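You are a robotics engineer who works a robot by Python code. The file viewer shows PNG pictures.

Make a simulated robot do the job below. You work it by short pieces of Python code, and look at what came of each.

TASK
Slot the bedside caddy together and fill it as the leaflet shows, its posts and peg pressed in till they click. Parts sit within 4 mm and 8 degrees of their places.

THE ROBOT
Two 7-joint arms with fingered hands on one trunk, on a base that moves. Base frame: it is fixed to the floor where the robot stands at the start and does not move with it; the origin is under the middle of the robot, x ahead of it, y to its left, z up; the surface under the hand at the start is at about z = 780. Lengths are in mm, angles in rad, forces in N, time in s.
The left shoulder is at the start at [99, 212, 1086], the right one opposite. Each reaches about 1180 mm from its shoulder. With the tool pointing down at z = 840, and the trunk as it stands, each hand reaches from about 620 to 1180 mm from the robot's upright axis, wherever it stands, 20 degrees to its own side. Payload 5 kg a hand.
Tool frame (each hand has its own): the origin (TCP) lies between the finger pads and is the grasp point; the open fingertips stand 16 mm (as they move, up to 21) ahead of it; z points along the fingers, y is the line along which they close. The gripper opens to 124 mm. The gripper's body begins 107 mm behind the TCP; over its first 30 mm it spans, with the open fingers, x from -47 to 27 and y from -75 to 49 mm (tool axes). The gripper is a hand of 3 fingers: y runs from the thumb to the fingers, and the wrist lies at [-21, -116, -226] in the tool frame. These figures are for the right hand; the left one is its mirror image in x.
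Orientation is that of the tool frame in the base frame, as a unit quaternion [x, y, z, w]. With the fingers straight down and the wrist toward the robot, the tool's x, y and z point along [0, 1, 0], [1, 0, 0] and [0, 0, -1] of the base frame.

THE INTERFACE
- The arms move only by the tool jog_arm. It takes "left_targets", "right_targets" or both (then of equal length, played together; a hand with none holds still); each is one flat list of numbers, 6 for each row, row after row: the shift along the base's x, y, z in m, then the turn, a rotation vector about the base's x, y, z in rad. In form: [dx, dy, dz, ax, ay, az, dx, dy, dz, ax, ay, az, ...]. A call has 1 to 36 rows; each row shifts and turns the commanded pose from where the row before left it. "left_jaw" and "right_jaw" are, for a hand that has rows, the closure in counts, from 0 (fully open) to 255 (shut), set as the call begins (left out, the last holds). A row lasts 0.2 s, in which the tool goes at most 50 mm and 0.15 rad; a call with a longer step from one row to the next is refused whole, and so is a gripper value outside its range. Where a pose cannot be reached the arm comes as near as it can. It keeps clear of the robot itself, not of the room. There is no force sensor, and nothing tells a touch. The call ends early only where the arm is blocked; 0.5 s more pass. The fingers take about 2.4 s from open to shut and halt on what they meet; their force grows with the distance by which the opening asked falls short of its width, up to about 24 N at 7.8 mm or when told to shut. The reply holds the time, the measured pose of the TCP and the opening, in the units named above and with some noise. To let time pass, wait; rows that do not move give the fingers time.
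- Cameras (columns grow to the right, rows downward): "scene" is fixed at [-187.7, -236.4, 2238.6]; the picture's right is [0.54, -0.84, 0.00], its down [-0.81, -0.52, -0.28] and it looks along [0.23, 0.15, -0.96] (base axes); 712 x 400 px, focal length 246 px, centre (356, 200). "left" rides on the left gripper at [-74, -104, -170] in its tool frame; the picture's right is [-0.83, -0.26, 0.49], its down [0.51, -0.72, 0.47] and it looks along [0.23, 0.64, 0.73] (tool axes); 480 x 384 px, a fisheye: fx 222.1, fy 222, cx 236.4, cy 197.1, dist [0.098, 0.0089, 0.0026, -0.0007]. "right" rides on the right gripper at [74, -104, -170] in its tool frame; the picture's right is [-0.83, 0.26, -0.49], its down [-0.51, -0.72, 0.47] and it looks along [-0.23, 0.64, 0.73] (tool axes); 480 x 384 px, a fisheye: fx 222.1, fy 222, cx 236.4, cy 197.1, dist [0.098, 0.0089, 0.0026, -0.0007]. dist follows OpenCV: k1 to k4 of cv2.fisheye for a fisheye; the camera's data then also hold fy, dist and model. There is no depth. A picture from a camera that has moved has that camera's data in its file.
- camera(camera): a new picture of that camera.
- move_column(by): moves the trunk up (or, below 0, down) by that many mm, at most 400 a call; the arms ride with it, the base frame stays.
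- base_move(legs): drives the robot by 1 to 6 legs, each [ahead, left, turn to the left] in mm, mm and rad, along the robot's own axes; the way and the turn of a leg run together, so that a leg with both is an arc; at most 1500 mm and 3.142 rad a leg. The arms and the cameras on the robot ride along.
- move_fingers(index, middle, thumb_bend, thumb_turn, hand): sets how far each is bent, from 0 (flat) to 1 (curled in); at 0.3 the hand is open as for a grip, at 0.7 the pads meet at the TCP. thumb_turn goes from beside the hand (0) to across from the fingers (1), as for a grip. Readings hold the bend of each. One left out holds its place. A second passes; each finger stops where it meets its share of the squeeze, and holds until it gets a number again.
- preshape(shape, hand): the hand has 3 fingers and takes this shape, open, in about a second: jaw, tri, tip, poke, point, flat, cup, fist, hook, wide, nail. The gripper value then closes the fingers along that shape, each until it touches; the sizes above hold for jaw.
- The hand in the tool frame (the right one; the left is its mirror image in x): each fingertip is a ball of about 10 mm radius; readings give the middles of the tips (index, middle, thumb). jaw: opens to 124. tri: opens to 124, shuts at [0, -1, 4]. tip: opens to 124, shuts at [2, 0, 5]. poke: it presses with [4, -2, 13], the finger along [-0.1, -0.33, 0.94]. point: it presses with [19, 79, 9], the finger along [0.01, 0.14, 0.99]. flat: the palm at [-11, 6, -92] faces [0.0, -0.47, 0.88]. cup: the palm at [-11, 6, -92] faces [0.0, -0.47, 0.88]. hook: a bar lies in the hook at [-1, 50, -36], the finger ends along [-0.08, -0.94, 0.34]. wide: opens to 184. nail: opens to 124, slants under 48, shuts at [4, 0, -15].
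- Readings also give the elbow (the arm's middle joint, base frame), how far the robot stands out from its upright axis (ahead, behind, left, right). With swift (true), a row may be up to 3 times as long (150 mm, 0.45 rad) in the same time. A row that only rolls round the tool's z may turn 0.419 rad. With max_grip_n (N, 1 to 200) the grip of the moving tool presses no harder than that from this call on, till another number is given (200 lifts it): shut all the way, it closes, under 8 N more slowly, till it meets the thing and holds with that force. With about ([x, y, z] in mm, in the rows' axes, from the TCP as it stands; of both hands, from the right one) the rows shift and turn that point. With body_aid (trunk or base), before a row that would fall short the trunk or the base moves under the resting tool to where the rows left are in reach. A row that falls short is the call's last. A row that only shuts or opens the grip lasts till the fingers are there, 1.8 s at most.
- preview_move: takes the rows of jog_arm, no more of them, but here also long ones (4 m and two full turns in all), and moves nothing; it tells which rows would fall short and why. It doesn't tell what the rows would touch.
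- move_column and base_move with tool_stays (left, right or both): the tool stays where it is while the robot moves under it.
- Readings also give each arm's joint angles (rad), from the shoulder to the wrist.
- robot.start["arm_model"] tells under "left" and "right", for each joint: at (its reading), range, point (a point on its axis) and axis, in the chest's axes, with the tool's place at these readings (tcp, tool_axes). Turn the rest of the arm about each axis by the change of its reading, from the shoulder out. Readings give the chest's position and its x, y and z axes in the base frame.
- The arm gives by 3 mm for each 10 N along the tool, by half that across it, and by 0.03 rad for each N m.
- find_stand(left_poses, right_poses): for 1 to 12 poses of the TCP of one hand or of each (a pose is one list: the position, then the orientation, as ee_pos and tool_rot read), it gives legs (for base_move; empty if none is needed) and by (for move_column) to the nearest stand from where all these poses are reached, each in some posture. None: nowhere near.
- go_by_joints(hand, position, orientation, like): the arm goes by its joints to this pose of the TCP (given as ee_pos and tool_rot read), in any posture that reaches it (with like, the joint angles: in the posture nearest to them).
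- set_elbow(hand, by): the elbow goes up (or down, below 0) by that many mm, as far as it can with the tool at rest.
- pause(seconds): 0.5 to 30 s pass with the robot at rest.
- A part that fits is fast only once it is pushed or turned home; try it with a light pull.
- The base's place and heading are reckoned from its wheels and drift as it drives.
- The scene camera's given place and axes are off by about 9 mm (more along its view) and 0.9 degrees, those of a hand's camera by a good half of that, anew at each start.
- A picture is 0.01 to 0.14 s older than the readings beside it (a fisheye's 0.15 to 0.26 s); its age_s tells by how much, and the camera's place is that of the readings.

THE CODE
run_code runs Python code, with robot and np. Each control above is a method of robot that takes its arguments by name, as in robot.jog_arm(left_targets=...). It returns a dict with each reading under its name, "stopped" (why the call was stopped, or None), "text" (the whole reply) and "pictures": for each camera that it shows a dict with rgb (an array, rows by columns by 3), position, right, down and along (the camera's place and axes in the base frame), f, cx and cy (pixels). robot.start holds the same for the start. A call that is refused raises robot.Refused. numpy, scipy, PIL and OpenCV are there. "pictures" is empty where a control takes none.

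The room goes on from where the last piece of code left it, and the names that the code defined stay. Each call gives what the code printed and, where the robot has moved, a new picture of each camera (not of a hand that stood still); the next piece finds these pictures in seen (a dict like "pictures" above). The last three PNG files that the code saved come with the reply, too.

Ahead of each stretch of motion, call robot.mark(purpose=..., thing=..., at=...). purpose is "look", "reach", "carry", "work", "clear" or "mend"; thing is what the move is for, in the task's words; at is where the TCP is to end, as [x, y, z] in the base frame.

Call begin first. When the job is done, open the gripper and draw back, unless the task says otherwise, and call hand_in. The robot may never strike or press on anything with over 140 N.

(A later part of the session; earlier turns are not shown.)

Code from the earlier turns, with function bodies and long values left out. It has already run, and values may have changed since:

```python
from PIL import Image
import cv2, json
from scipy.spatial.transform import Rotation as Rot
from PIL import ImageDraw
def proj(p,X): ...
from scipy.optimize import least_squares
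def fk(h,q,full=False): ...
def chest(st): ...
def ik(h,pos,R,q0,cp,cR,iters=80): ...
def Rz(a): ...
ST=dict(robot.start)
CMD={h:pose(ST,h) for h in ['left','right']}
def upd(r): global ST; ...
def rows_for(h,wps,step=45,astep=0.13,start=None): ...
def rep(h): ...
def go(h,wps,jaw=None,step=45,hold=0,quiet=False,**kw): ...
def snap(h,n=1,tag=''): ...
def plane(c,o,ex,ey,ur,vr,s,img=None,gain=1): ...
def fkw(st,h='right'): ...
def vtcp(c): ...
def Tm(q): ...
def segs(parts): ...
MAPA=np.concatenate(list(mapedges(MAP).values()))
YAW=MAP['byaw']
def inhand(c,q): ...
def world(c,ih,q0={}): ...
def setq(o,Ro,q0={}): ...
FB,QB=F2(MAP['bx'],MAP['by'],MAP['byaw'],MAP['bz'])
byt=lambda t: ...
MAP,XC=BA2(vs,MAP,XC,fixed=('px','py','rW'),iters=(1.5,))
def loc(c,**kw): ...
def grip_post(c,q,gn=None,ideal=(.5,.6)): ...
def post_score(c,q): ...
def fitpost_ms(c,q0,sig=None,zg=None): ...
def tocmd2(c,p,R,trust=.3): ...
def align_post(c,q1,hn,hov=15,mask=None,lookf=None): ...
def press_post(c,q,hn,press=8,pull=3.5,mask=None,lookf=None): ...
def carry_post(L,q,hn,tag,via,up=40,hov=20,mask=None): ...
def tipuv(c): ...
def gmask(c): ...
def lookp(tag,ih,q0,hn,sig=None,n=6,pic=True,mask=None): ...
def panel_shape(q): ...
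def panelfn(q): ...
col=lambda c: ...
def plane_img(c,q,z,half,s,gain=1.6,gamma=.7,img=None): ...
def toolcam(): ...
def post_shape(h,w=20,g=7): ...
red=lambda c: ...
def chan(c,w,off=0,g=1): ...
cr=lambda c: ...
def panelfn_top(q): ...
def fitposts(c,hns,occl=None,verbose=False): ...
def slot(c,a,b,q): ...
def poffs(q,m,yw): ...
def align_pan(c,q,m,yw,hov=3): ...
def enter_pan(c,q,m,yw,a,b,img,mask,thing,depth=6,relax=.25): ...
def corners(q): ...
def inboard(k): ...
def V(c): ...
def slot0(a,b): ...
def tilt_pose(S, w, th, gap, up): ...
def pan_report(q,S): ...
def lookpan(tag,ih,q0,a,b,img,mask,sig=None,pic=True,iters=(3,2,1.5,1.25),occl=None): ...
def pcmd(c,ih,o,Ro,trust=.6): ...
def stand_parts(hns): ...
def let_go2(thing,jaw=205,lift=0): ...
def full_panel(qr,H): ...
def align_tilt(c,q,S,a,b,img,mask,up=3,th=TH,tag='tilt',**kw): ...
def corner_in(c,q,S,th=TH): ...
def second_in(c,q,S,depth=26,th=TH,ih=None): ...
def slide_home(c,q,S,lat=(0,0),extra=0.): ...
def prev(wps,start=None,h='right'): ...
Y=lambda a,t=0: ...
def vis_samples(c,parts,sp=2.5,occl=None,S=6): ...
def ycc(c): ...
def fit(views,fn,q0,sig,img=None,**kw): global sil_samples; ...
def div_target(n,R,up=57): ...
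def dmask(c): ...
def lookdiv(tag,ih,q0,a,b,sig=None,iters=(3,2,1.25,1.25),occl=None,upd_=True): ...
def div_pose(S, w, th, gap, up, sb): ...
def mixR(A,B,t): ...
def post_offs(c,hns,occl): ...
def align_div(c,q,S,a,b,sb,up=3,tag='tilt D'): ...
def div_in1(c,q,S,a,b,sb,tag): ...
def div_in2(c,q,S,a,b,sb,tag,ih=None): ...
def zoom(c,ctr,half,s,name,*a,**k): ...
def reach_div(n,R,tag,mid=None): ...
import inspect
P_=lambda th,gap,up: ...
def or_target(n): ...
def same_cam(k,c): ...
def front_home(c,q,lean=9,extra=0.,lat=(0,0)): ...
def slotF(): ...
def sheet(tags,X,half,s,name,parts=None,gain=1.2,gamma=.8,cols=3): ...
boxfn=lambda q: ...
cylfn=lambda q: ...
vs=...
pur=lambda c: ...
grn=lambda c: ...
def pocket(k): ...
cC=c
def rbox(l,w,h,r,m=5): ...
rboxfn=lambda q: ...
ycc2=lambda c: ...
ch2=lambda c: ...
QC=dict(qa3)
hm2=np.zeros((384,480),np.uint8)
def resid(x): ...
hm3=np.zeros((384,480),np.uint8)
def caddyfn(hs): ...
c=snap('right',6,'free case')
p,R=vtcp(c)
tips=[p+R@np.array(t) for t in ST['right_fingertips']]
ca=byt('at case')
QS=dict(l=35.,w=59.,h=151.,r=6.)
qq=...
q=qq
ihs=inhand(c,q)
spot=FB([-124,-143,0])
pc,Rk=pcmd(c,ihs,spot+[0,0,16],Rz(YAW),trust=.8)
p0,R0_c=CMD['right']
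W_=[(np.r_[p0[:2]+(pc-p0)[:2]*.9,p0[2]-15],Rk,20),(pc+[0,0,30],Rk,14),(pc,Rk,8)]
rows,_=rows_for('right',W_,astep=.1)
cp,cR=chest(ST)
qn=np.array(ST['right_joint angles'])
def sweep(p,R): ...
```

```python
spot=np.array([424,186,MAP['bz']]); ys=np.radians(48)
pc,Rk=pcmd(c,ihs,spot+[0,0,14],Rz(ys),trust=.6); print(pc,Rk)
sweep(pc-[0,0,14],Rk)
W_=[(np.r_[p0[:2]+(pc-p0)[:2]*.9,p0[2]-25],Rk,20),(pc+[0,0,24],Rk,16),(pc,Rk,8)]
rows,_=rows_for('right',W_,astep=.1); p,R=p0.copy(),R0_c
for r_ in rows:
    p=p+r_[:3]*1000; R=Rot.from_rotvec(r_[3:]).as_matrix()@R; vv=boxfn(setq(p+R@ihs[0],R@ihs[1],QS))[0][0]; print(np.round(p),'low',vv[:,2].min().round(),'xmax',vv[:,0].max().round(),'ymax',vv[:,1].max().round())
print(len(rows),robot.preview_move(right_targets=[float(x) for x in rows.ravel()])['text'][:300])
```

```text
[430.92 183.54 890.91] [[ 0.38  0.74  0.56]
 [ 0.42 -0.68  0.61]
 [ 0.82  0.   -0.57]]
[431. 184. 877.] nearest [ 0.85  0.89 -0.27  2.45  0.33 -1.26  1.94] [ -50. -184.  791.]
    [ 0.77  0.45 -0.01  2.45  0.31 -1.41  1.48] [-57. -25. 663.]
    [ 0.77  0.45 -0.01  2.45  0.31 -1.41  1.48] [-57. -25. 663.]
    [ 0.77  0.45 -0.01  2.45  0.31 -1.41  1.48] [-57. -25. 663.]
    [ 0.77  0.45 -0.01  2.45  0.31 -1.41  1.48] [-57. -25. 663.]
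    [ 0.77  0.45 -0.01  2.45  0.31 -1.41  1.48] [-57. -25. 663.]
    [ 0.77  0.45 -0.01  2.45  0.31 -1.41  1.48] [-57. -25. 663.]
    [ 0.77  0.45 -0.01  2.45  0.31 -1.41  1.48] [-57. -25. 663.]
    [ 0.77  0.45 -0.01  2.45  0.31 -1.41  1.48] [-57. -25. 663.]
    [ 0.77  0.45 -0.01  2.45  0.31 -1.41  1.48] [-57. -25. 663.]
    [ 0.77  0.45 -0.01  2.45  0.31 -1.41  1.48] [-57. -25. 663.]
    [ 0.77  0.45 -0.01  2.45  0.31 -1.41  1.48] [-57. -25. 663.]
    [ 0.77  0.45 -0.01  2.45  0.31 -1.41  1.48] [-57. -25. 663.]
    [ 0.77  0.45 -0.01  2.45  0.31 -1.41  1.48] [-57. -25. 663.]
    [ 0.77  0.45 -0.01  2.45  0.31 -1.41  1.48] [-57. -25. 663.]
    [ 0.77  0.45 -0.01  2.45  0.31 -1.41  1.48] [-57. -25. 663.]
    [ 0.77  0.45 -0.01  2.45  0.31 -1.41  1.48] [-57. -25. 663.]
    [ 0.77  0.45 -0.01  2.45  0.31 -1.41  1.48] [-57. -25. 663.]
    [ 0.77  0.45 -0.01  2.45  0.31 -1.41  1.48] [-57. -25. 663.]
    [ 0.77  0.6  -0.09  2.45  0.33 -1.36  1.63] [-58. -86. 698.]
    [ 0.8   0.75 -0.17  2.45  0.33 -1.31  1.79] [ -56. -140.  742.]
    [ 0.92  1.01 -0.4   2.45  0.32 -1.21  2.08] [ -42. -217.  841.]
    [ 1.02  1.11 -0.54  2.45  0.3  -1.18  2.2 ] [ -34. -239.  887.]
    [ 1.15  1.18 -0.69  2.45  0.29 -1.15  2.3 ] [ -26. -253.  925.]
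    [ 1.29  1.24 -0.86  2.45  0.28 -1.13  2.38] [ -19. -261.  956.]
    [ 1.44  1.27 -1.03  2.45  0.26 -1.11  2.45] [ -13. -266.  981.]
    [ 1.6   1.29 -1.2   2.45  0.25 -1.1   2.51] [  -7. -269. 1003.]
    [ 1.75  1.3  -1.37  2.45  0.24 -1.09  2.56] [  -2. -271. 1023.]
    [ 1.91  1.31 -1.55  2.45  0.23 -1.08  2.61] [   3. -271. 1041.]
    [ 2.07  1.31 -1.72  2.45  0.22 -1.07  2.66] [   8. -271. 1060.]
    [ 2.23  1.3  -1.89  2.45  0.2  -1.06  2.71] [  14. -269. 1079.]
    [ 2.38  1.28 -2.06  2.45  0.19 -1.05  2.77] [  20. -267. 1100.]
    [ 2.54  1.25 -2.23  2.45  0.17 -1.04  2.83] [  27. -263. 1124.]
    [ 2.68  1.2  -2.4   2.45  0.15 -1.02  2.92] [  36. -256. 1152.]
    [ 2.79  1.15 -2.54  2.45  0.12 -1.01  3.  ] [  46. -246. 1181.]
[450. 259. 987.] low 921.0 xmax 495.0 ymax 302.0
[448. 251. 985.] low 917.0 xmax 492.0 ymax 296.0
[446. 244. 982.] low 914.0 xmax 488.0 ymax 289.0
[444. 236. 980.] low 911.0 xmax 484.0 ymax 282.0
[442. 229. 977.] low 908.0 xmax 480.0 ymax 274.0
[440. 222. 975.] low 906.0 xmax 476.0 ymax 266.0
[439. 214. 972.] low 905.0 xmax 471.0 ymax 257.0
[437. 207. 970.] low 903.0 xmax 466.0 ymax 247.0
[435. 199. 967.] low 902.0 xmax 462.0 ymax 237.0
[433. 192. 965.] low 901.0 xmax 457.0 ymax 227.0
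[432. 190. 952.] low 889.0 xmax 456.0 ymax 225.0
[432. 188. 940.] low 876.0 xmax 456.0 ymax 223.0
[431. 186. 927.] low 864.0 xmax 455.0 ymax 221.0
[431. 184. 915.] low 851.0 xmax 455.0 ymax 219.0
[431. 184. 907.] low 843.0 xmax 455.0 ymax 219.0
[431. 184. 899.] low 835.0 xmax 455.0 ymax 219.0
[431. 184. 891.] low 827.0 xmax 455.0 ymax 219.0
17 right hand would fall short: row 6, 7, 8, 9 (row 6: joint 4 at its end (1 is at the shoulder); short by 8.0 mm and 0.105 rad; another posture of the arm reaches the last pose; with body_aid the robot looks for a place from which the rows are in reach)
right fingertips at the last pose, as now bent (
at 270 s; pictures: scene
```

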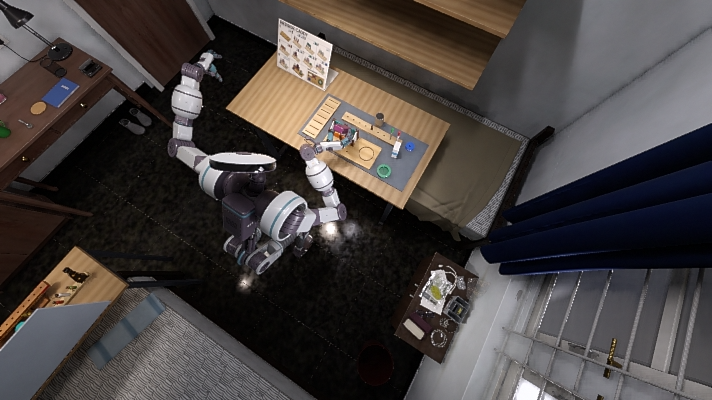

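```python
k=byt('hover O2'); ims=[]
for t in ['hover O2','home O2','hover h23','hover h13']:
    k=byt(t); b=k.get('board'); print(t,b)
    o=np.array([b[0],b[1],MAP['bz']]) if b else FB([0,0,0]); yw=b[2] if b else YAW
    ims.append(plane(V(k),o,Rz(yw)@[0,-1,0],Rz(yw)@[1,0,0],(235,365),(-150,-20),4,gain=1.1))
I=Image.fromarray(np.vstack([np.hstack(ims[:2]),np.hstack(ims[2:])])); d=ImageDraw.Draw(I)
for ox,oy in((0,0),(520,0),(0,520),(520,520)):
    for u in range(240,365,10): d.text((ox+(u-235)*4-8,oy+2),str(-u),fill=(0,0,255)); d.line([ox+(u-235)*4,oy+12,ox+(u-235)*4,oy+20],fill=(0,0,255))
    for w in range(-140,-20,10): d.text((ox+10,oy+(-20-w)*4-5),str(w),fill=(0,0,255)); d.line([ox,oy+(-20-w)*4,ox+8,oy+(-20-w)*4],fill=(0,0,255))
I.save('a.png')
```

```text
hover O2 (np.float64(535.605738644597), np.float64(417.2129450668074), np.float64(0.06053578709018376))
home O2 (np.float64(535.8968512849547), np.float64(417.3326049704534), np.float64(0.06046473278715227))
hover h23 (np.float64(536.8619909623083), np.float64(416.67267636208555), np.float64(0.05638644085879753))
hover h13 (np.float64(537.6073677877665), np.float64(416.8672758622035), np.float64(0.058304394877254584))
at 270 s; pictures: a.png
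```

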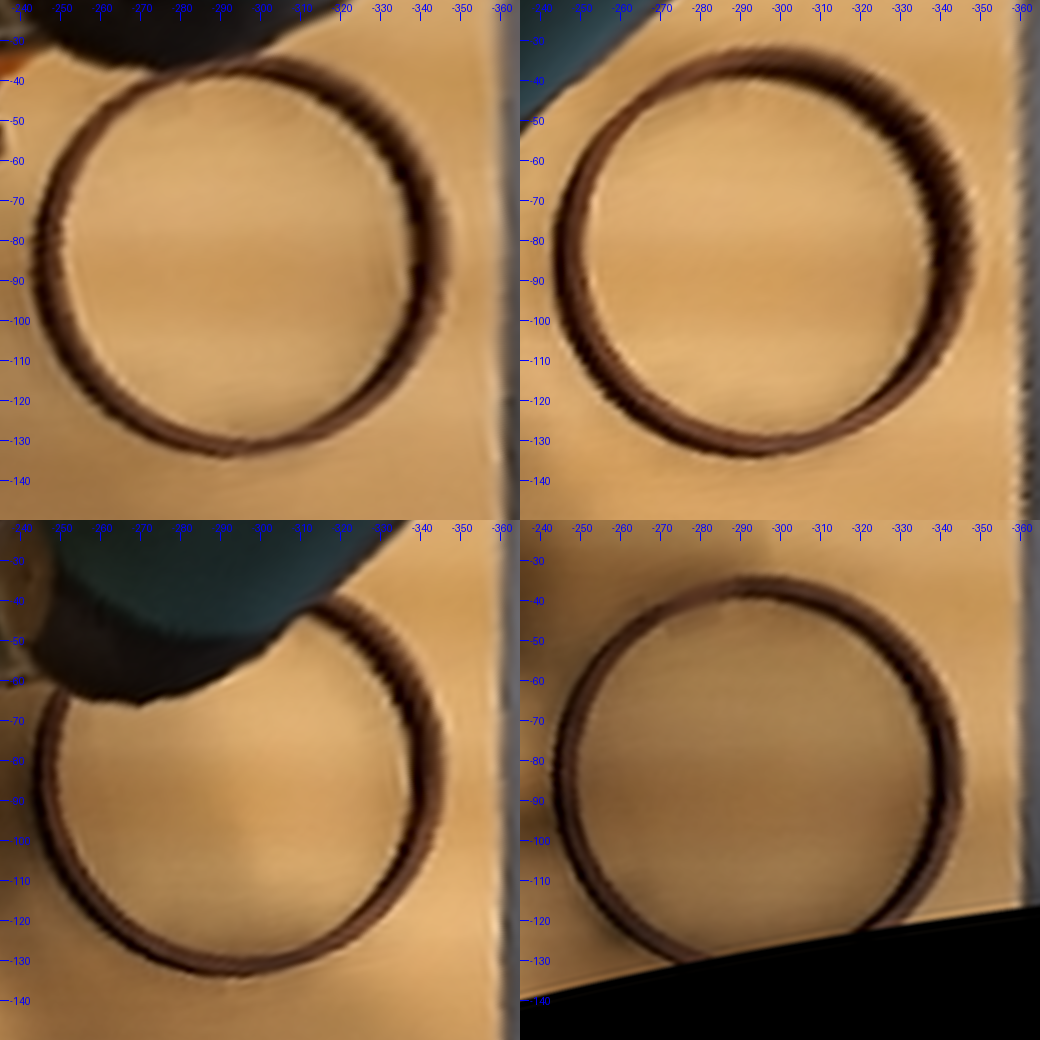

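```python
RING=[-85.2,-292.1,0]; spot=FB(RING); ys=np.radians(45)
pc,Rk=pcmd(c,ihs,spot+[0,0,16],Rz(ys),trust=.6); print(spot,pc)
W_=[(np.array([482,175,992.]),mixR(R0_c,Rk,.55),20),(pc+[0,0,70],Rk,20),(pc+[0,0,20],Rk,17),(pc,Rk,7)]
rows,_=rows_for('right',W_,astep=.11); p,R=p0.copy(),R0_c
for r_ in rows:
    p=p+r_[:3]*1000; R=Rot.from_rotvec(r_[3:]).as_matrix()@R; vv=boxfn(setq(p+R@ihs[0],R@ihs[1],QS))[0][0]; q_,e=ik('right',p,R,qn,cp,cR); print(np.round(p),'low',vv[:,2].min().round(),'xmax',vv[:,0].max().round(),'ymax',vv[:4,1].max().round(),q_.round(2))
print(len(rows),robot.preview_move(right_targets=[float(x) for x in rows.ravel()])['text'][:300])
```

```text
[468.5  120.62 813.49] [475.31 117.65 892.91]
[458. 248. 990.] low 924.0 xmax 503.0 ymax 291.0 [ 1.04  0.29 -0.62  2.38 -0.84 -1.65  2.24]
[464. 230. 991.] low 923.0 xmax 507.0 ymax 274.0 [ 1.03  0.35 -0.54  2.41 -0.67 -1.63  2.17]
[470. 211. 991.] low 923.0 xmax 511.0 ymax 257.0 [ 1.04  0.41 -0.46  2.44 -0.5  -1.6   2.11]
[476. 193. 992.] low 923.0 xmax 515.0 ymax 238.0 [ 1.04  0.48 -0.38  2.44 -0.31 -1.58  2.06]
[482. 175. 992.] low 923.0 xmax 518.0 ymax 220.0 [ 1.04  0.55 -0.31  2.44 -0.12 -1.55  2.  ]
[480. 161. 985.] low 917.0 xmax 514.0 ymax 204.0 [ 1.03  0.62 -0.24  2.43  0.05 -1.51  1.96]
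[479. 146. 977.] low 910.0 xmax 509.0 ymax 188.0 [ 1.01  0.7  -0.18  2.42  0.22 -1.47  1.91]
[477. 132. 970.] low 905.0 xmax 504.0 ymax 171.0 [ 1.    0.77 -0.13  2.39  0.38 -1.43  1.85]
[475. 118. 963.] low 899.0 xmax 499.0 ymax 154.0 [ 0.99  0.84 -0.09  2.35  0.54 -1.38  1.78]
[475. 118. 946.] low 883.0 xmax 499.0 ymax 154.0 [ 0.95  0.87 -0.11  2.35  0.52 -1.33  1.81]
[475. 118. 930.] low 866.0 xmax 499.0 ymax 154.0 [ 0.92  0.9  -0.13  2.35  0.49 -1.28  1.83]
[475. 118. 913.] low 849.0 xmax 499.0 ymax 154.0 [ 0.89  0.92 -0.15  2.34  0.46 -1.24  1.86]
[475. 118. 906.] low 843.0 xmax 499.0 ymax 154.0 [ 0.88  0.93 -0.16  2.34  0.45 -1.22  1.88]
[475. 118. 900.] low 836.0 xmax 499.0 ymax 154.0 [ 0.87  0.93 -0.17  2.34  0.44 -1.21  1.89]
[475. 118. 893.] low 829.0 xmax 499.0 ymax 154.0 [ 0.86  0.94 -0.18  2.33  0.43 -1.19  1.9 ]
15 every row is in reach
right fingertips at the last pose, as now bent (base frame): [[500.0, 102.0, 897.0], [492.0, 93.0, 878.0], [449.0, 150.0, 892.0]]
at 270 s; pictures: scene
```

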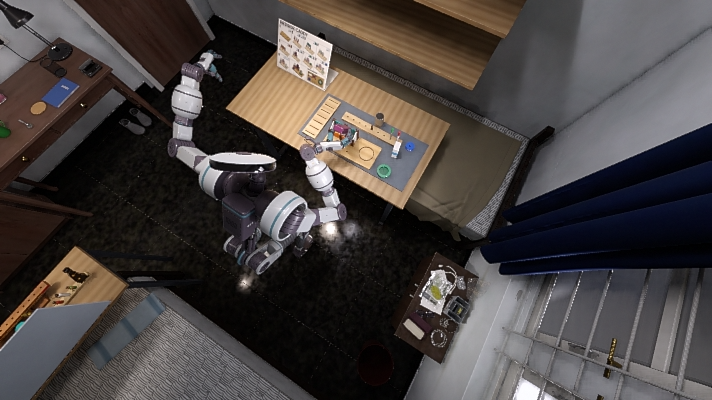

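```python
robot.mark(purpose='mend',thing='purple case',at=list(map(float,pc-[0,0,16])))
rows,end=rows_for('right',W_[:3],astep=.11); rows=np.r_[rows,np.zeros((2,6))]
r=upd(robot.jog_arm(right_targets=[float(x) for x in rows.ravel()])); CMD['right']=end; print(r['stopped']); rep('right'); print(ST['right_elbow'],ST['right_fingertips'])
def lookcase(tag,ih,mask=hm3,sig=None):
    c=snap('right',6,tag); c['cmd']=CMD['right']; q0=world(c,ih,QS) if 'd' in c else None
    c['mask']=mask; loc(c); q=fit([c],rboxfn,world(c,ih,QS),sig or dict(x=2,y=2,z=2,yaw=.06,ax=.06,ay=.06),img=ycc2,thr=3,iters=(4,3,2,1.5)); print(inhand(c,q)[0]); return c,q
c,q=lookcase('ring case',ihs); print(np.array([q['x'],q['y'],q['z']])-spot)
zoom(V(c),(275,250),130,4.2,'a.png',1.4,.7,segs=segs(boxfn(q)),pts=MAPA[:,:3])
```

```text
None
right t 272.6 pos [474.1 118.  913.3] err [-1.21  0.35  0.39] rot err(deg) [-0.13 -0.02 -0.07] open 46.9 q [ 0.87  0.79 -0.07  2.35  0.46 -1.31  1.74]
[-35.0, -155.5, 762.3] [[7.0, 28.7, 4.3], [-14.9, 29.3, 5.3], [2.7, -40.9, 2.9]]
loc board 32/40 rest 147/166 TCP [476.47 121.38 912.99] rot [ 52.06 -22.34 -42.  ] | -cmd [1.16 3.74 0.08] | board moved [0.94 1.21] -0.12 sd [0.16 0.32]
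x=472.56(0.89) y=121.38(0.28) z=849.90(0.14) yaw=40.32(0.54) ax=-0.81(0.14) ay=-3.29(0.39) | n [86] med [0.41]
[-53.43  -3.08  33.64]
[ 4.06  0.76 36.41]
at 273 s; pictures: scene, right, a.png
```

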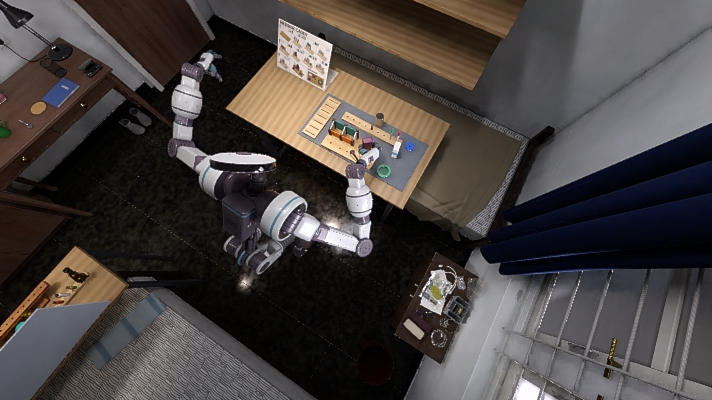

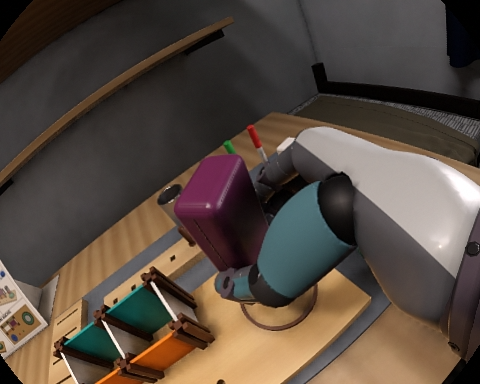

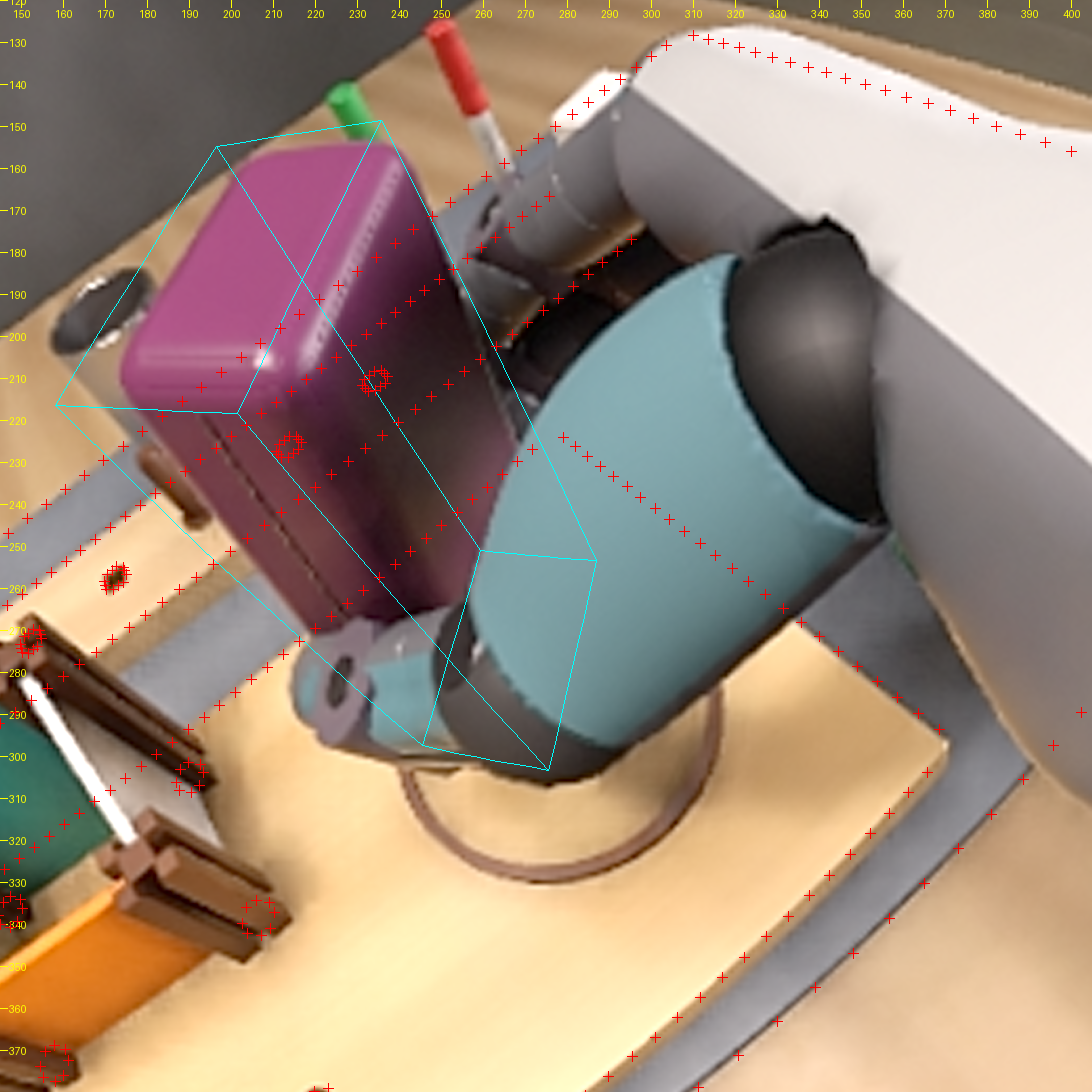

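```python
v=V(c); p,R=vtcp(c); tips=[p+R@np.array(t) for t in ST['right_fingertips']]
k0=byt('free case'); q0=world(k0,ihs,QS); uv0=proj(V(k0),boxfn(q0)[0][0]); print(uv0.round(1))
def resid(x):
    qq=dict(QS,x=x[0],y=x[1],z=x[2],yaw=x[3],ax=x[4],ay=x[5]); vv=boxfn(qq)[0][0]
    r=(proj(v,vv[[4,5,6,7]])-(uv0[[4,5,6,7]]+np.array([[8.5,0],[6.5,-1],[10.5,-1],[7,-3]]))).ravel()
    return np.r_[r,(proj(v,vv[3])-uv0[3])*.2,(proj(v,vv[0])-uv0[0])*.2]
q1=world(c,ihs,QS); r=least_squares(resid,[q1[k] for k in('x','y','z','yaw','ax','ay')],x_scale=[1,1,1,.01,.01,.01]); print(r.x[:3],np.degrees(r.x[3:]),r.fun.round(1))
q1=dict(QS,**dict(zip(('x','y','z','yaw','ax','ay'),r.x)))
for im_ in (ycc2,pur):
    q=fit([c],rboxfn,q1,dict(x=6,y=6,z=6,yaw=.1,ax=.1,ay=.1),img=im_,thr=3,iters=(5,4,3,2,1.5))
    print([ (Tm(q).T@(t-np.array([q['x'],q['y'],q['z']]))).round(1) for t in tips], inhand(c,q)[0], np.degrees(Rz(-q['yaw'])@[q['ax'],q['ay'],0]))
zoom(V(c),(225,225),80,6.8,'a.png',1.4,.7,segs=segs(rboxfn(q)))
```

```text
[[286.9 257.4]
 [258.8 257.4]
 [278.8 307.7]
 [247.6 304.4]
 [231.9 148.1]
 [193.5 157.8]
 [202.2 211. ]
 [157.8 215.1]]
[467.03 125.36 848.29] [45.08  2.5  -0.88] [-0.1  0.2  0.2 -0.4 -0.1 -0.3  0.1  0.5 -0.2  0.1 -0.1  0.3]
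x=470.03(0.89) y=127.77(0.15) z=848.05(0.17) yaw=44.62(0.41) ax=4.04(0.08) ay=-1.14(0.30) | n [154] med [0.2]
[array([ 11.8, -35.3,  69.1]), array([ -1.1, -36.6,  51.4]), array([ 8.4, 34.1, 63.7])] [-53.42  -9.43  36.83] [ 2.08 -3.65  0.  ]
x=472.90(1.08) y=128.06(0.19) z=847.91(0.15) yaw=43.68(0.38) ax=4.03(0.09) ay=-2.36(0.36) | n [127] med [0.11]
[array([ 11.1, -34.4,  68.7]), array([ -2. , -35.6,  51.1]), array([ 6.6, 35.1, 64.3])] [-52.25  -7.64  38.78] [ 1.29 -4.49  0.  ]
at 273 s; pictures: a.png
```

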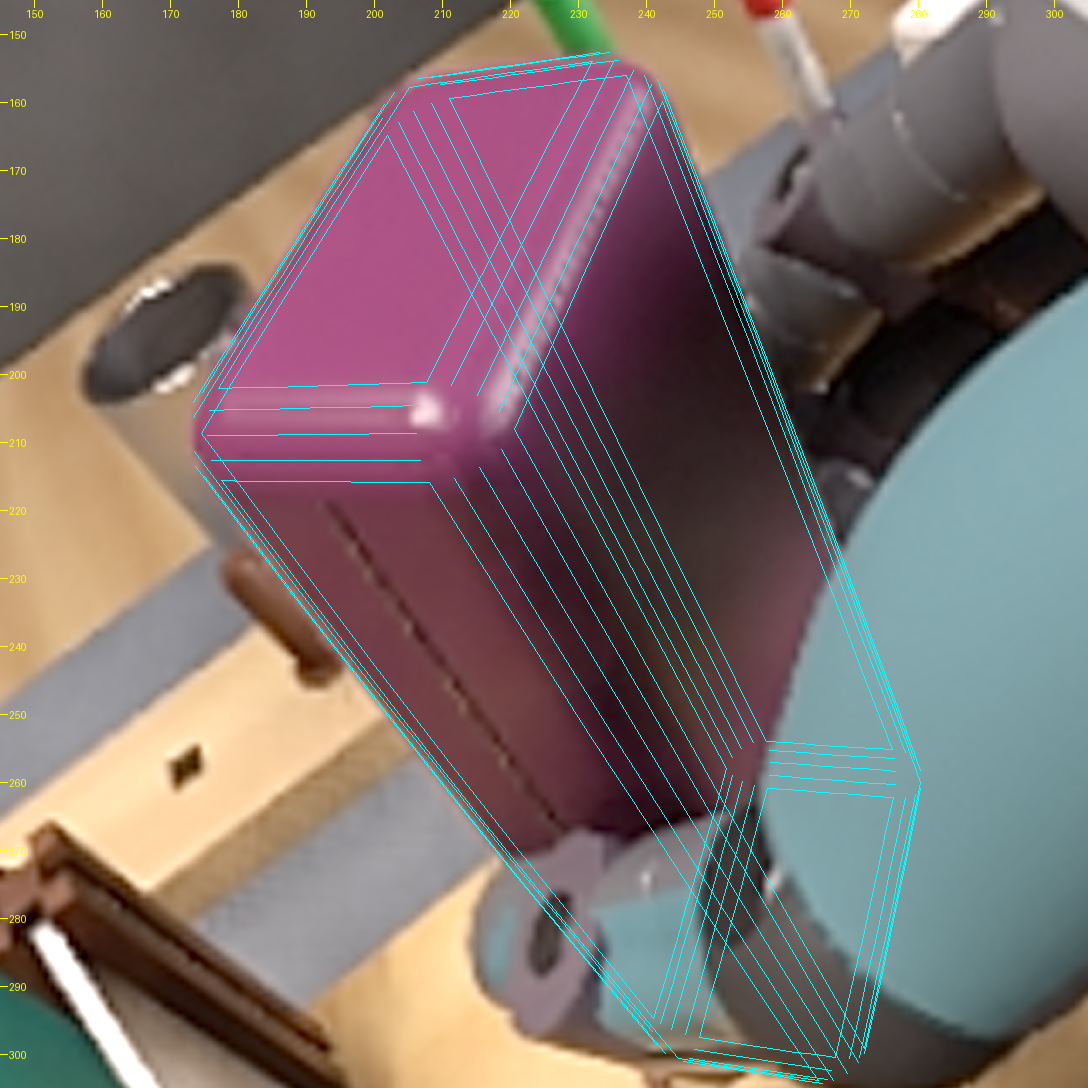

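```python
ihs=inhand(c,q); spot=FB(RING)+[1,1,0]
pc,Rk=pcmd(c,ihs,spot+[0,0,-.5],Rz(q['yaw']),trust=1.)
go('right',[(pc+[0,0,12],Rk,8),(pc+[0,0,4],Rk,4),(pc,Rk,2)],hold=2); print(ST['right_elbow'],ST['right_fingertips'])
def lookcase(tag,ih,mask=hm3,sig=None,q0=None):
    c=snap('right',6,tag); c['cmd']=CMD['right']; m=mask.copy(); c['mask']=m; loc(c)
    q=fit([c],rboxfn,world(c,ih,QS) if q0 is None else q0,sig or dict(x=4,y=4,z=4,yaw=.08,ax=.08,ay=.08),img=pur,thr=3,iters=(6,5,4,3,2,1.5)); print(inhand(c,q)[0],np.degrees(Rz(-q['yaw'])@[q['ax'],q['ay'],0])); return c,q
c,q=lookcase('stand case',ihs); print(np.array([q['x'],q['y'],q['z']])-spot)
zoom(V(c),(235,235),90,6,'a.png',1.4,.7,segs=segs(rboxfn(q)))
```

```text
right t 274.5 pos [474.2 115.4 878.5] err [-0.39 -0.39  0.4 ] rot err(deg) [ 0.18 -0.19  0.01] open 46.9 q [ 0.84  0.8  -0.11  2.33  0.41 -1.31  1.71]
[-46.2, -157.2, 764.2] [[7.0, 28.7, 4.3], [-14.9, 29.3, 5.3], [2.7, -40.9, 2.9]]
loc board 31/38 rest 123/143 TCP [476.45 117.84 878.74] rot [ 47.73 -21.48 -41.94] | -cmd [1.86 2.06 0.64] | board moved [ 0.84 -0.35] -0.04 sd [0.15 0.28]
x=470.54(0.81) y=120.27(0.16) z=813.50(0.16) yaw=43.46(0.34) ax=0.26(0.08) ay=0.13(0.28) | n [137] med [0.11]
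[-52.22  -7.38  38.93] [ 0.28 -0.09  0.  ]
[ 1.04 -1.35  0.01]
at 275 s; pictures: scene, right, a.png
```

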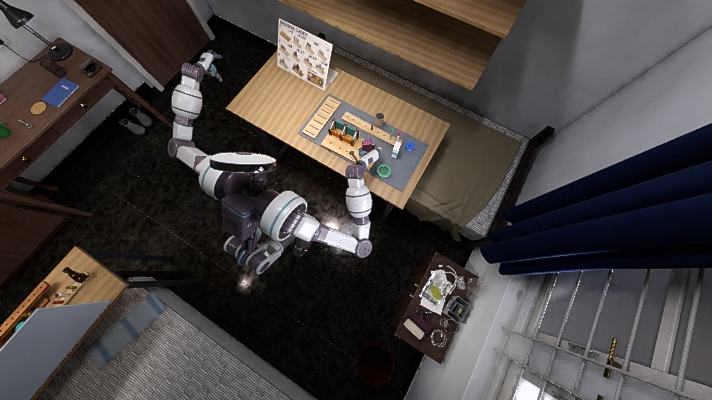

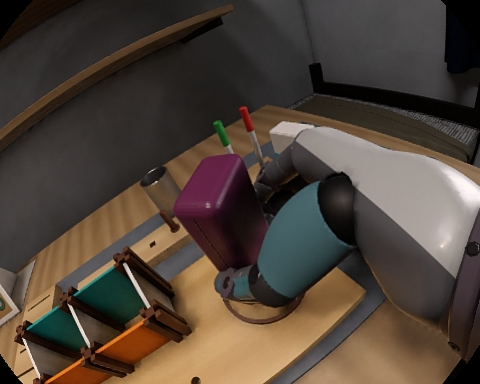

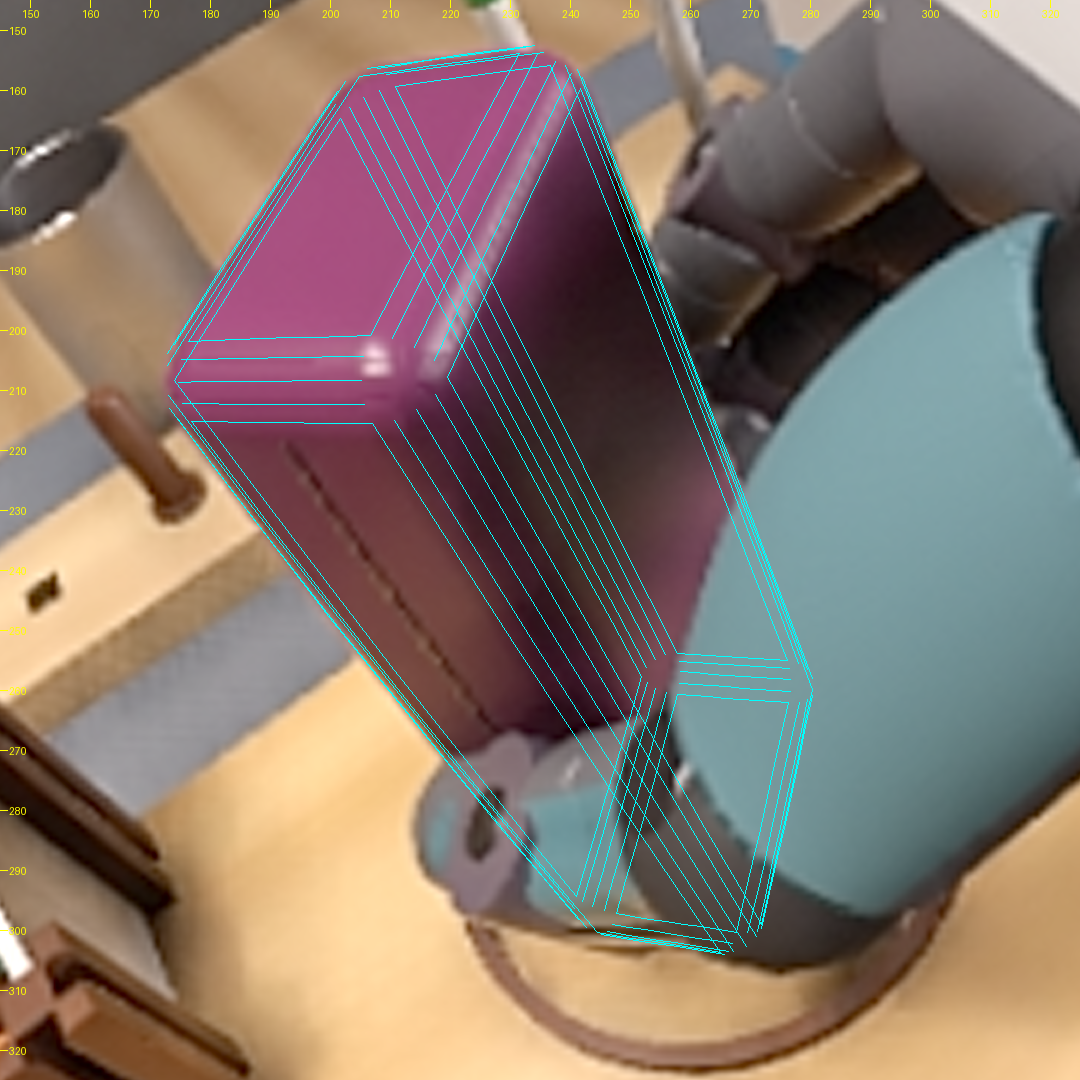

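```python
ihs=inhand(c,q); p0,Rk=CMD['right']
go('right',[(p0-[0,0,2.5],None,1.3)],hold=2,jaw=255,max_grip_n=10); print(ST['right_fingertips'])
c,q=lookcase('stand2 case',ihs); print(np.array([q['x'],q['y'],q['z']])-spot)
```

```text
right t 275.8 pos [473.3 116.6 877.5] err [-1.29  0.81  1.9 ] rot err(deg) [ 0.38 -0.28 -0.01] open 48.3 q [ 0.84  0.8  -0.1   2.33  0.41 -1.3   1.71]
[[8.2, 30.5, 3.7], [-16.7, 29.6, 5.1], [4.3, -41.5, 4.1]]
loc board 34/41 rest 124/152 TCP [476.28 118.08 877.35] rot [ 47.78 -21.43 -42.01] | -cmd [1.69 2.29 1.76] | board moved [1.05 0.  ] -0.15 sd [0.15 0.27]
x=470.44(0.68) y=120.52(0.13) z=812.90(0.14) yaw=43.36(0.33) ax=-0.04(0.07) ay=0.73(0.24) | n [148] med [0.09]
[-51.59  -7.22  38.47] [0.47 0.56 0.  ]
[ 0.94 -1.1  -0.59]
at 276 s; pictures: scene
```

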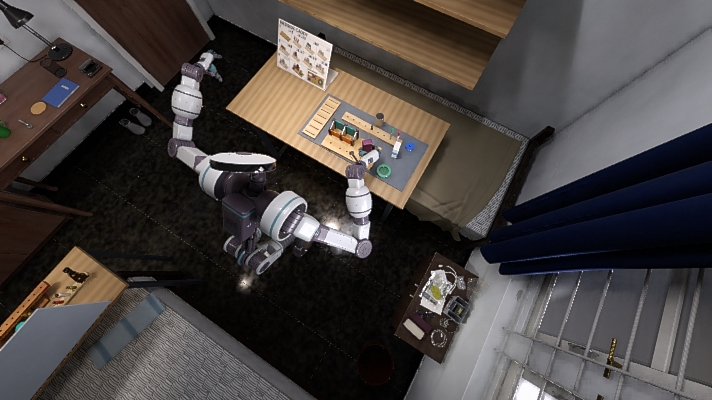

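```python
go('right',[],jaw=55,hold=1); print(ST['right_fingertips'])
c=snap('right',6,'rel case'); c['cmd']=CMD['right']
hm4=np.zeros((384,480),np.uint8); cv2.fillPoly(hm4,[np.array([(262,232),(268,152),(298,135),(320,122),(480,150),(480,370),(420,335),(355,255),(335,270),(302,308),(262,325),(222,322),(205,305),(208,286),(248,275),(256,245)],np.int32)],1)
c['mask']=hm4; loc(c); q=fit([c],rboxfn,q,dict(x=4,y=4,z=2,yaw=.08,ax=.08,ay=.08),img=pur,thr=3,iters=(6,5,4,3,2,1.5))
q=fit([c],rboxfn,dict(q,ax=0,ay=0,z=MAP['bz']),dict(x=4,y=4,yaw=.08,l=2,w=2,h=2),img=pur,thr=3,iters=(3,2,1.5))
zoom(V(c),(235,235),90,6,'a.png',1.4,.7,segs=segs(boxfn(q)))
```

```text
right t 277.6 pos [473.2 116.4 876.6] err [-1.39  0.61  1.  ] rot err(deg) [ 0.24 -0.33  0.04] open 96.5 q [ 0.84  0.8  -0.11  2.33  0.41 -1.3   1.71]
[[8.8, 57.3, 4.3], [-15.7, 57.7, 5.1], [0.2, -60.3, 3.3]]
loc board 33/40 rest 120/146 TCP [476.44 118.32 877.05] rot [ 47.71 -21.44 -41.99] | -cmd [1.85 2.54 1.45] | board moved [1.01 0.05] -0.13 sd [0.15 0.26]
x=471.28(1.07) y=120.68(0.18) z=813.09(0.19) yaw=43.17(0.36) ax=-0.01(0.08) ay=0.52(0.36) | n [142] med [0.11]
x=472.12(2.18) y=120.81(0.24) yaw=42.83(0.27) l=34.95(0.55) w=58.68(0.94) h=150.76(1.28) | n [143] med [0.11]
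at 278 s; pictures: scene, right, a.png
```

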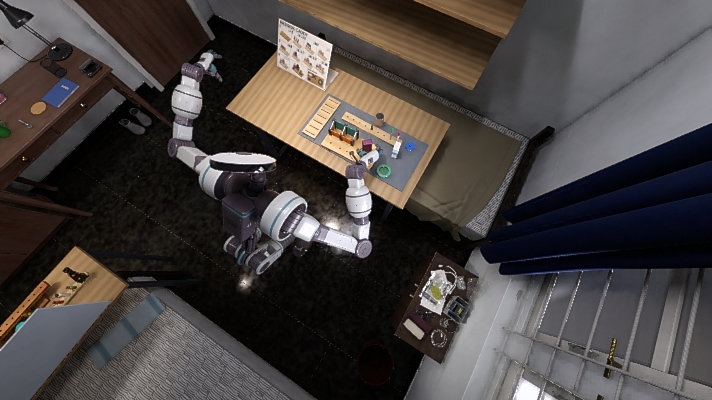

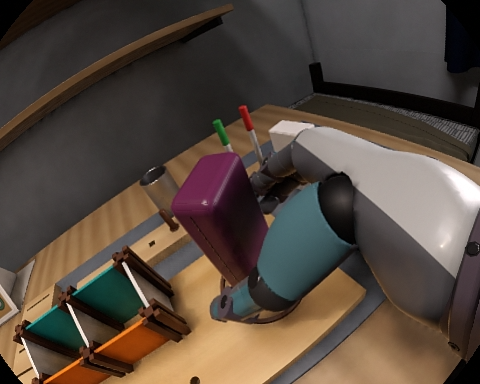

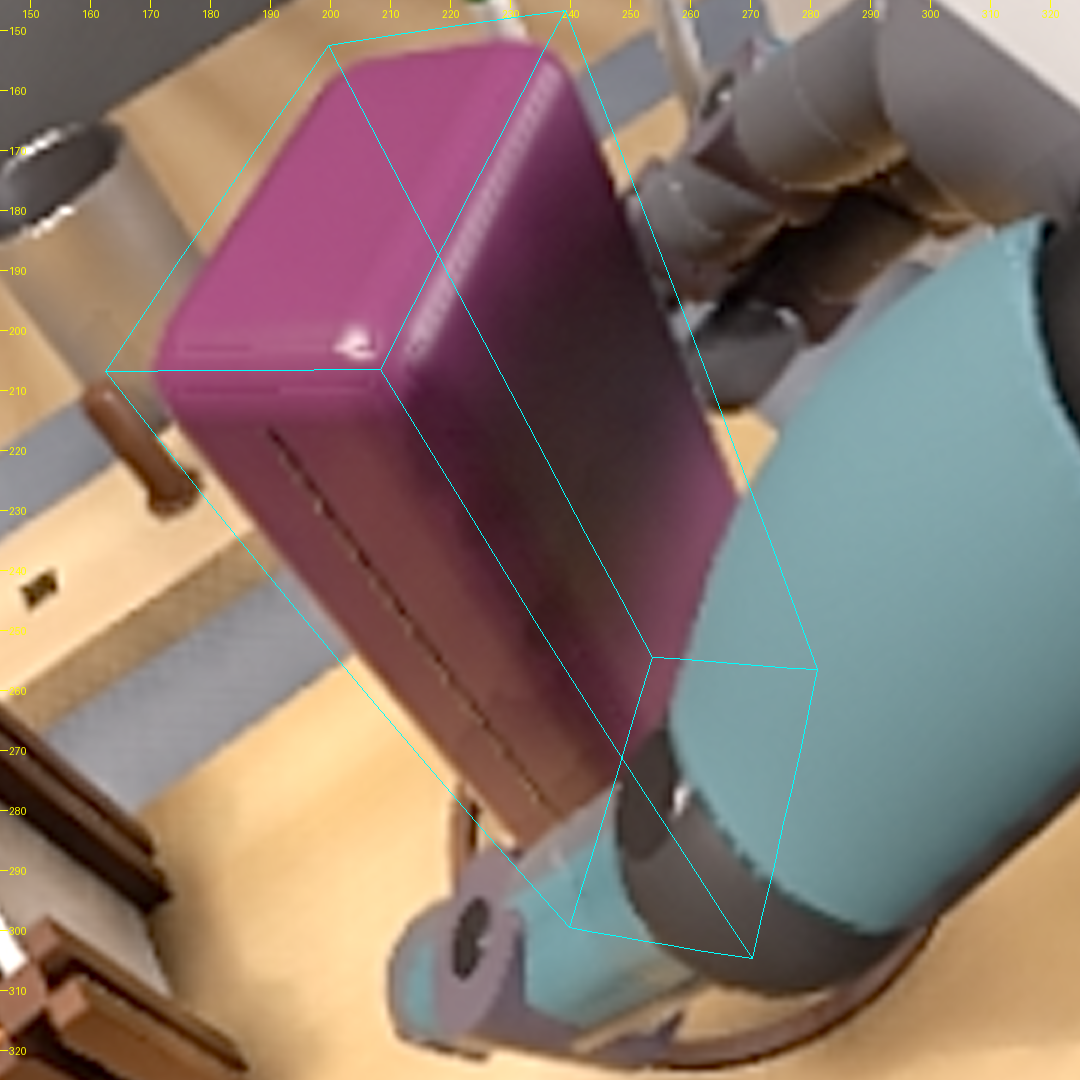

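```python
qS=dict(q); cpos=np.array([q['x'],q['y'],q['z']]); RG=Y(np.degrees(q['yaw']),0); tg=cpos+[0,0,151-13]-RG@np.array([-3,0,0])
p0,Rk=CMD['right']; ex=Rz(q['yaw'])@[1,0,0]; ey=Rz(q['yaw'])@[0,1,0]
Rm=Rot.from_rotvec(ey*np.radians(30)).as_matrix()@Rk
W_=[(p0+[0,0,40]+ey*4-ex*4,None,20),(p0+[0,0,125]+ey*4-ex*10,Rm,30),(tg+[0,0,62],RG,20)]
def hand_pts(op):
    h=op/2+10
    return [((9,h,5),10),((-16,h,5),10),((10,h*.45+30,-35),11),((-16,h*.45+30,-35),11),((0,-h,3),11),((0,-h*.5-32,-45),17),((0,-55,-90),24),((-8,0,-115),25),((0,35,-85),22)]
def clear_box(p,R,op,q):
    o=np.array([q['x'],q['y'],q['z']])+Tm(q)[:,2]*q['h']/2; H_=np.array([q['l'],q['w'],q['h']])/2
    return min(np.linalg.norm(np.maximum(np.abs(Tm(q).T@(p+R@np.array(P_,float)-o))-H_,0))-r_ for P_,r_ in hand_pts(op))
rows,_=rows_for('right',W_); p,R=p0.copy(),Rk; qq=np.array(ST['right_joint angles'])
for r_ in rows:
    p=p+r_[:3]*1000; R=Rot.from_rotvec(r_[3:]).as_matrix()@R; qq,e=ik('right',p,R,qq,cp,cR); print(np.round(p),round(clear_box(p+[1.8,2.5,1],R,96,qS)),qq.round(2))
print(len(rows),robot.preview_move(right_targets=[float(x) for x in rows.ravel()])['text'][:300])
```

```text
[473. 116. 889.] 14 [ 0.86  0.8  -0.11  2.34  0.43 -1.33  1.71]
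[471. 116. 902.] 16 [ 0.89  0.81 -0.1   2.35  0.45 -1.36  1.71]
[469. 116. 916.] 17 [ 0.91  0.82 -0.1   2.36  0.47 -1.38  1.71]
[468. 115. 933.] 17 [ 1.04  0.84 -0.16  2.35  0.53 -1.53  1.68]
[467. 114. 950.] 17 [ 1.17  0.85 -0.23  2.32  0.58 -1.67  1.65]
[466. 114. 967.] 17 [ 1.3   0.85 -0.3   2.29  0.63 -1.8   1.61]
[465. 113. 984.] 21 [ 1.43  0.83 -0.36  2.25  0.66 -1.93  1.57]
[ 465.  112. 1001.] 31 [ 1.57  0.86 -0.48  2.21  0.74 -2.01  1.57]
[ 465.  113. 1002.] 33 [ 1.57  0.88 -0.47  2.2   0.78 -1.94  1.47]
[ 465.  114. 1003.] 32 [ 1.56  0.9  -0.46  2.2   0.82 -1.87  1.36]
[ 466.  114. 1004.] 32 [ 1.56  0.92 -0.45  2.18  0.87 -1.81  1.25]
[ 466.  115. 1005.] 33 [ 1.56  0.94 -0.45  2.17  0.92 -1.75  1.13]
[ 467.  116. 1006.] 33 [ 1.56  0.95 -0.44  2.15  0.98 -1.7   1.01]
[ 467.  117. 1007.] 35 [ 1.56  0.95 -0.44  2.12  1.03 -1.66  0.89]
[ 468.  118. 1008.] 37 [ 1.57  0.96 -0.44  2.1   1.09 -1.63  0.77]
[ 468.  119. 1009.] 39 [ 1.58  0.96 -0.44  2.07  1.15 -1.6   0.64]
[ 468.  120. 1010.] 41 [ 1.59  0.95 -0.44  2.04  1.21 -1.59  0.51]
[ 469.  120. 1011.] 44 [ 1.61  0.94 -0.45  2.01  1.26 -1.59  0.39]
[ 469.  121. 1012.] 46 [ 1.63  0.93 -0.46  1.98  1.32 -1.6   0.26]
[ 470.  122. 1012.] 48 [ 1.65  0.92 -0.47  1.94  1.37 -1.61  0.14]
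[ 470.  123. 1013.] 49 [ 1.67  0.9  -0.48  1.91  1.41 -1.63  0.02]
21 every row is in reach
right fingertips at the last pose, as now bent (base frame): [[505.0, 169.0, 1009.0], [522.0, 151.0, 1009.0], [425.0, 83.0, 1011.0]]
at 278 s; pictures: scene
```

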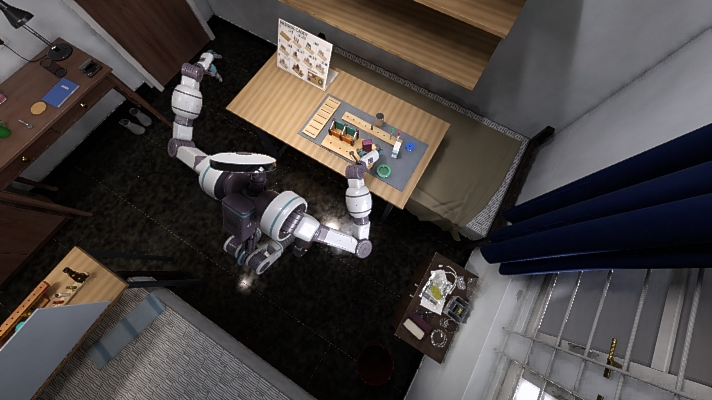

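```python
robot.mark(purpose='mend',thing='purple case',at=list(map(float,tg)))
W_=[(p0+[0,0,40]+ey*4-ex*4,None,20),(p0+[0,0,132]+ey*4-ex*6,None,32),(tg+[0,0,66],RG,20)]
rows,_=rows_for('right',W_); p,R=p0.copy(),Rk; qq=np.array(ST['right_joint angles']); o_=[]
for r_ in rows:
    p=p+r_[:3]*1000; R=Rot.from_rotvec(r_[3:]).as_matrix()@R; qq,e=ik('right',p,R,qq,cp,cR); o_.append((round(clear_box(p+[1.8,2.5,1],R,96,qS)),round(qq[3],2),round(qq[5],2)))
t_=robot.preview_move(right_targets=[float(x) for x in rows.ravel()])['text'][:21]; print(o_,t_)
if t_.startswith('every') and min(o[0] for o in o_)>12:
    go('right',W_,quiet=True)
    go('right',[(tg+[0,0,36],RG,10)],jaw=115,hold=2); print(ST['right_elbow'])
    c=snap('right',6,'over case2'); c['cmd']=CMD['right']; c['mask']=hm2; loc(c)
    q=fit([c],rboxfn,qS,dict(x=3,y=3,yaw=.08),img=pur,thr=3,iters=(5,4,3,2,1.5))
    zoom(V(c),(215,265),90,6,'a.png',1.4,.7,segs=segs(boxfn(q)))
```

```text
[(14, np.float64(2.34), np.float64(-1.33)), (16, np.float64(2.35), np.float64(-1.36)), (17, np.float64(2.36), np.float64(-1.38)), (17, np.float64(2.36), np.float64(-1.44)), (19, np.float64(2.36), np.float64(-1.5)), (33, np.float64(2.36), np.float64(-1.56)), (36, np.float64(2.33), np.float64(-1.5)), (35, np.float64(2.31), np.float64(-1.45)), (33, np.float64(2.28), np.float64(-1.41)), (32, np.float64(2.24), np.float64(-1.38)), (31, np.float64(2.21), np.float64(-1.36)), (32, np.float64(2.17), np.float64(-1.36)), (33, np.float64(2.14), np.float64(-1.37)), (35, np.float64(2.1), np.float64(-1.38)), (38, np.float64(2.07), np.float64(-1.41)), (41, np.float64(2.03), np.float64(-1.45)), (44, np.float64(2.0), np.float64(-1.49)), (47, np.float64(1.96), np.float64(-1.54)), (50, np.float64(1.93), np.float64(-1.59)), (53, np.float64(1.91), np.float64(-1.64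))] every row is in reach
right t 283.7 pos [469.2 123.3 988.8] err [-0.88  0.29  1.31] rot err(deg) [ 0.12 -0.3  -0.01] open 67.2 q [ 1.61  0.91 -0.46  1.93  1.39 -1.6   0.01]
[123.7, -184.0, 939.8]
loc board 107/117 rest 261/333 TCP [470.1  123.32 988.86] rot [ 0.11 -0.71 42.89] | -cmd [0.02 0.31 1.37] | board moved [ 0.42 -0.34] -0.04 sd [0.07 0.13]
x=468.95(0.07) y=120.05(0.04) yaw=44.09(0.24) | n [224] med [0.18]
at 284 s; pictures: scene, right, a.png
```

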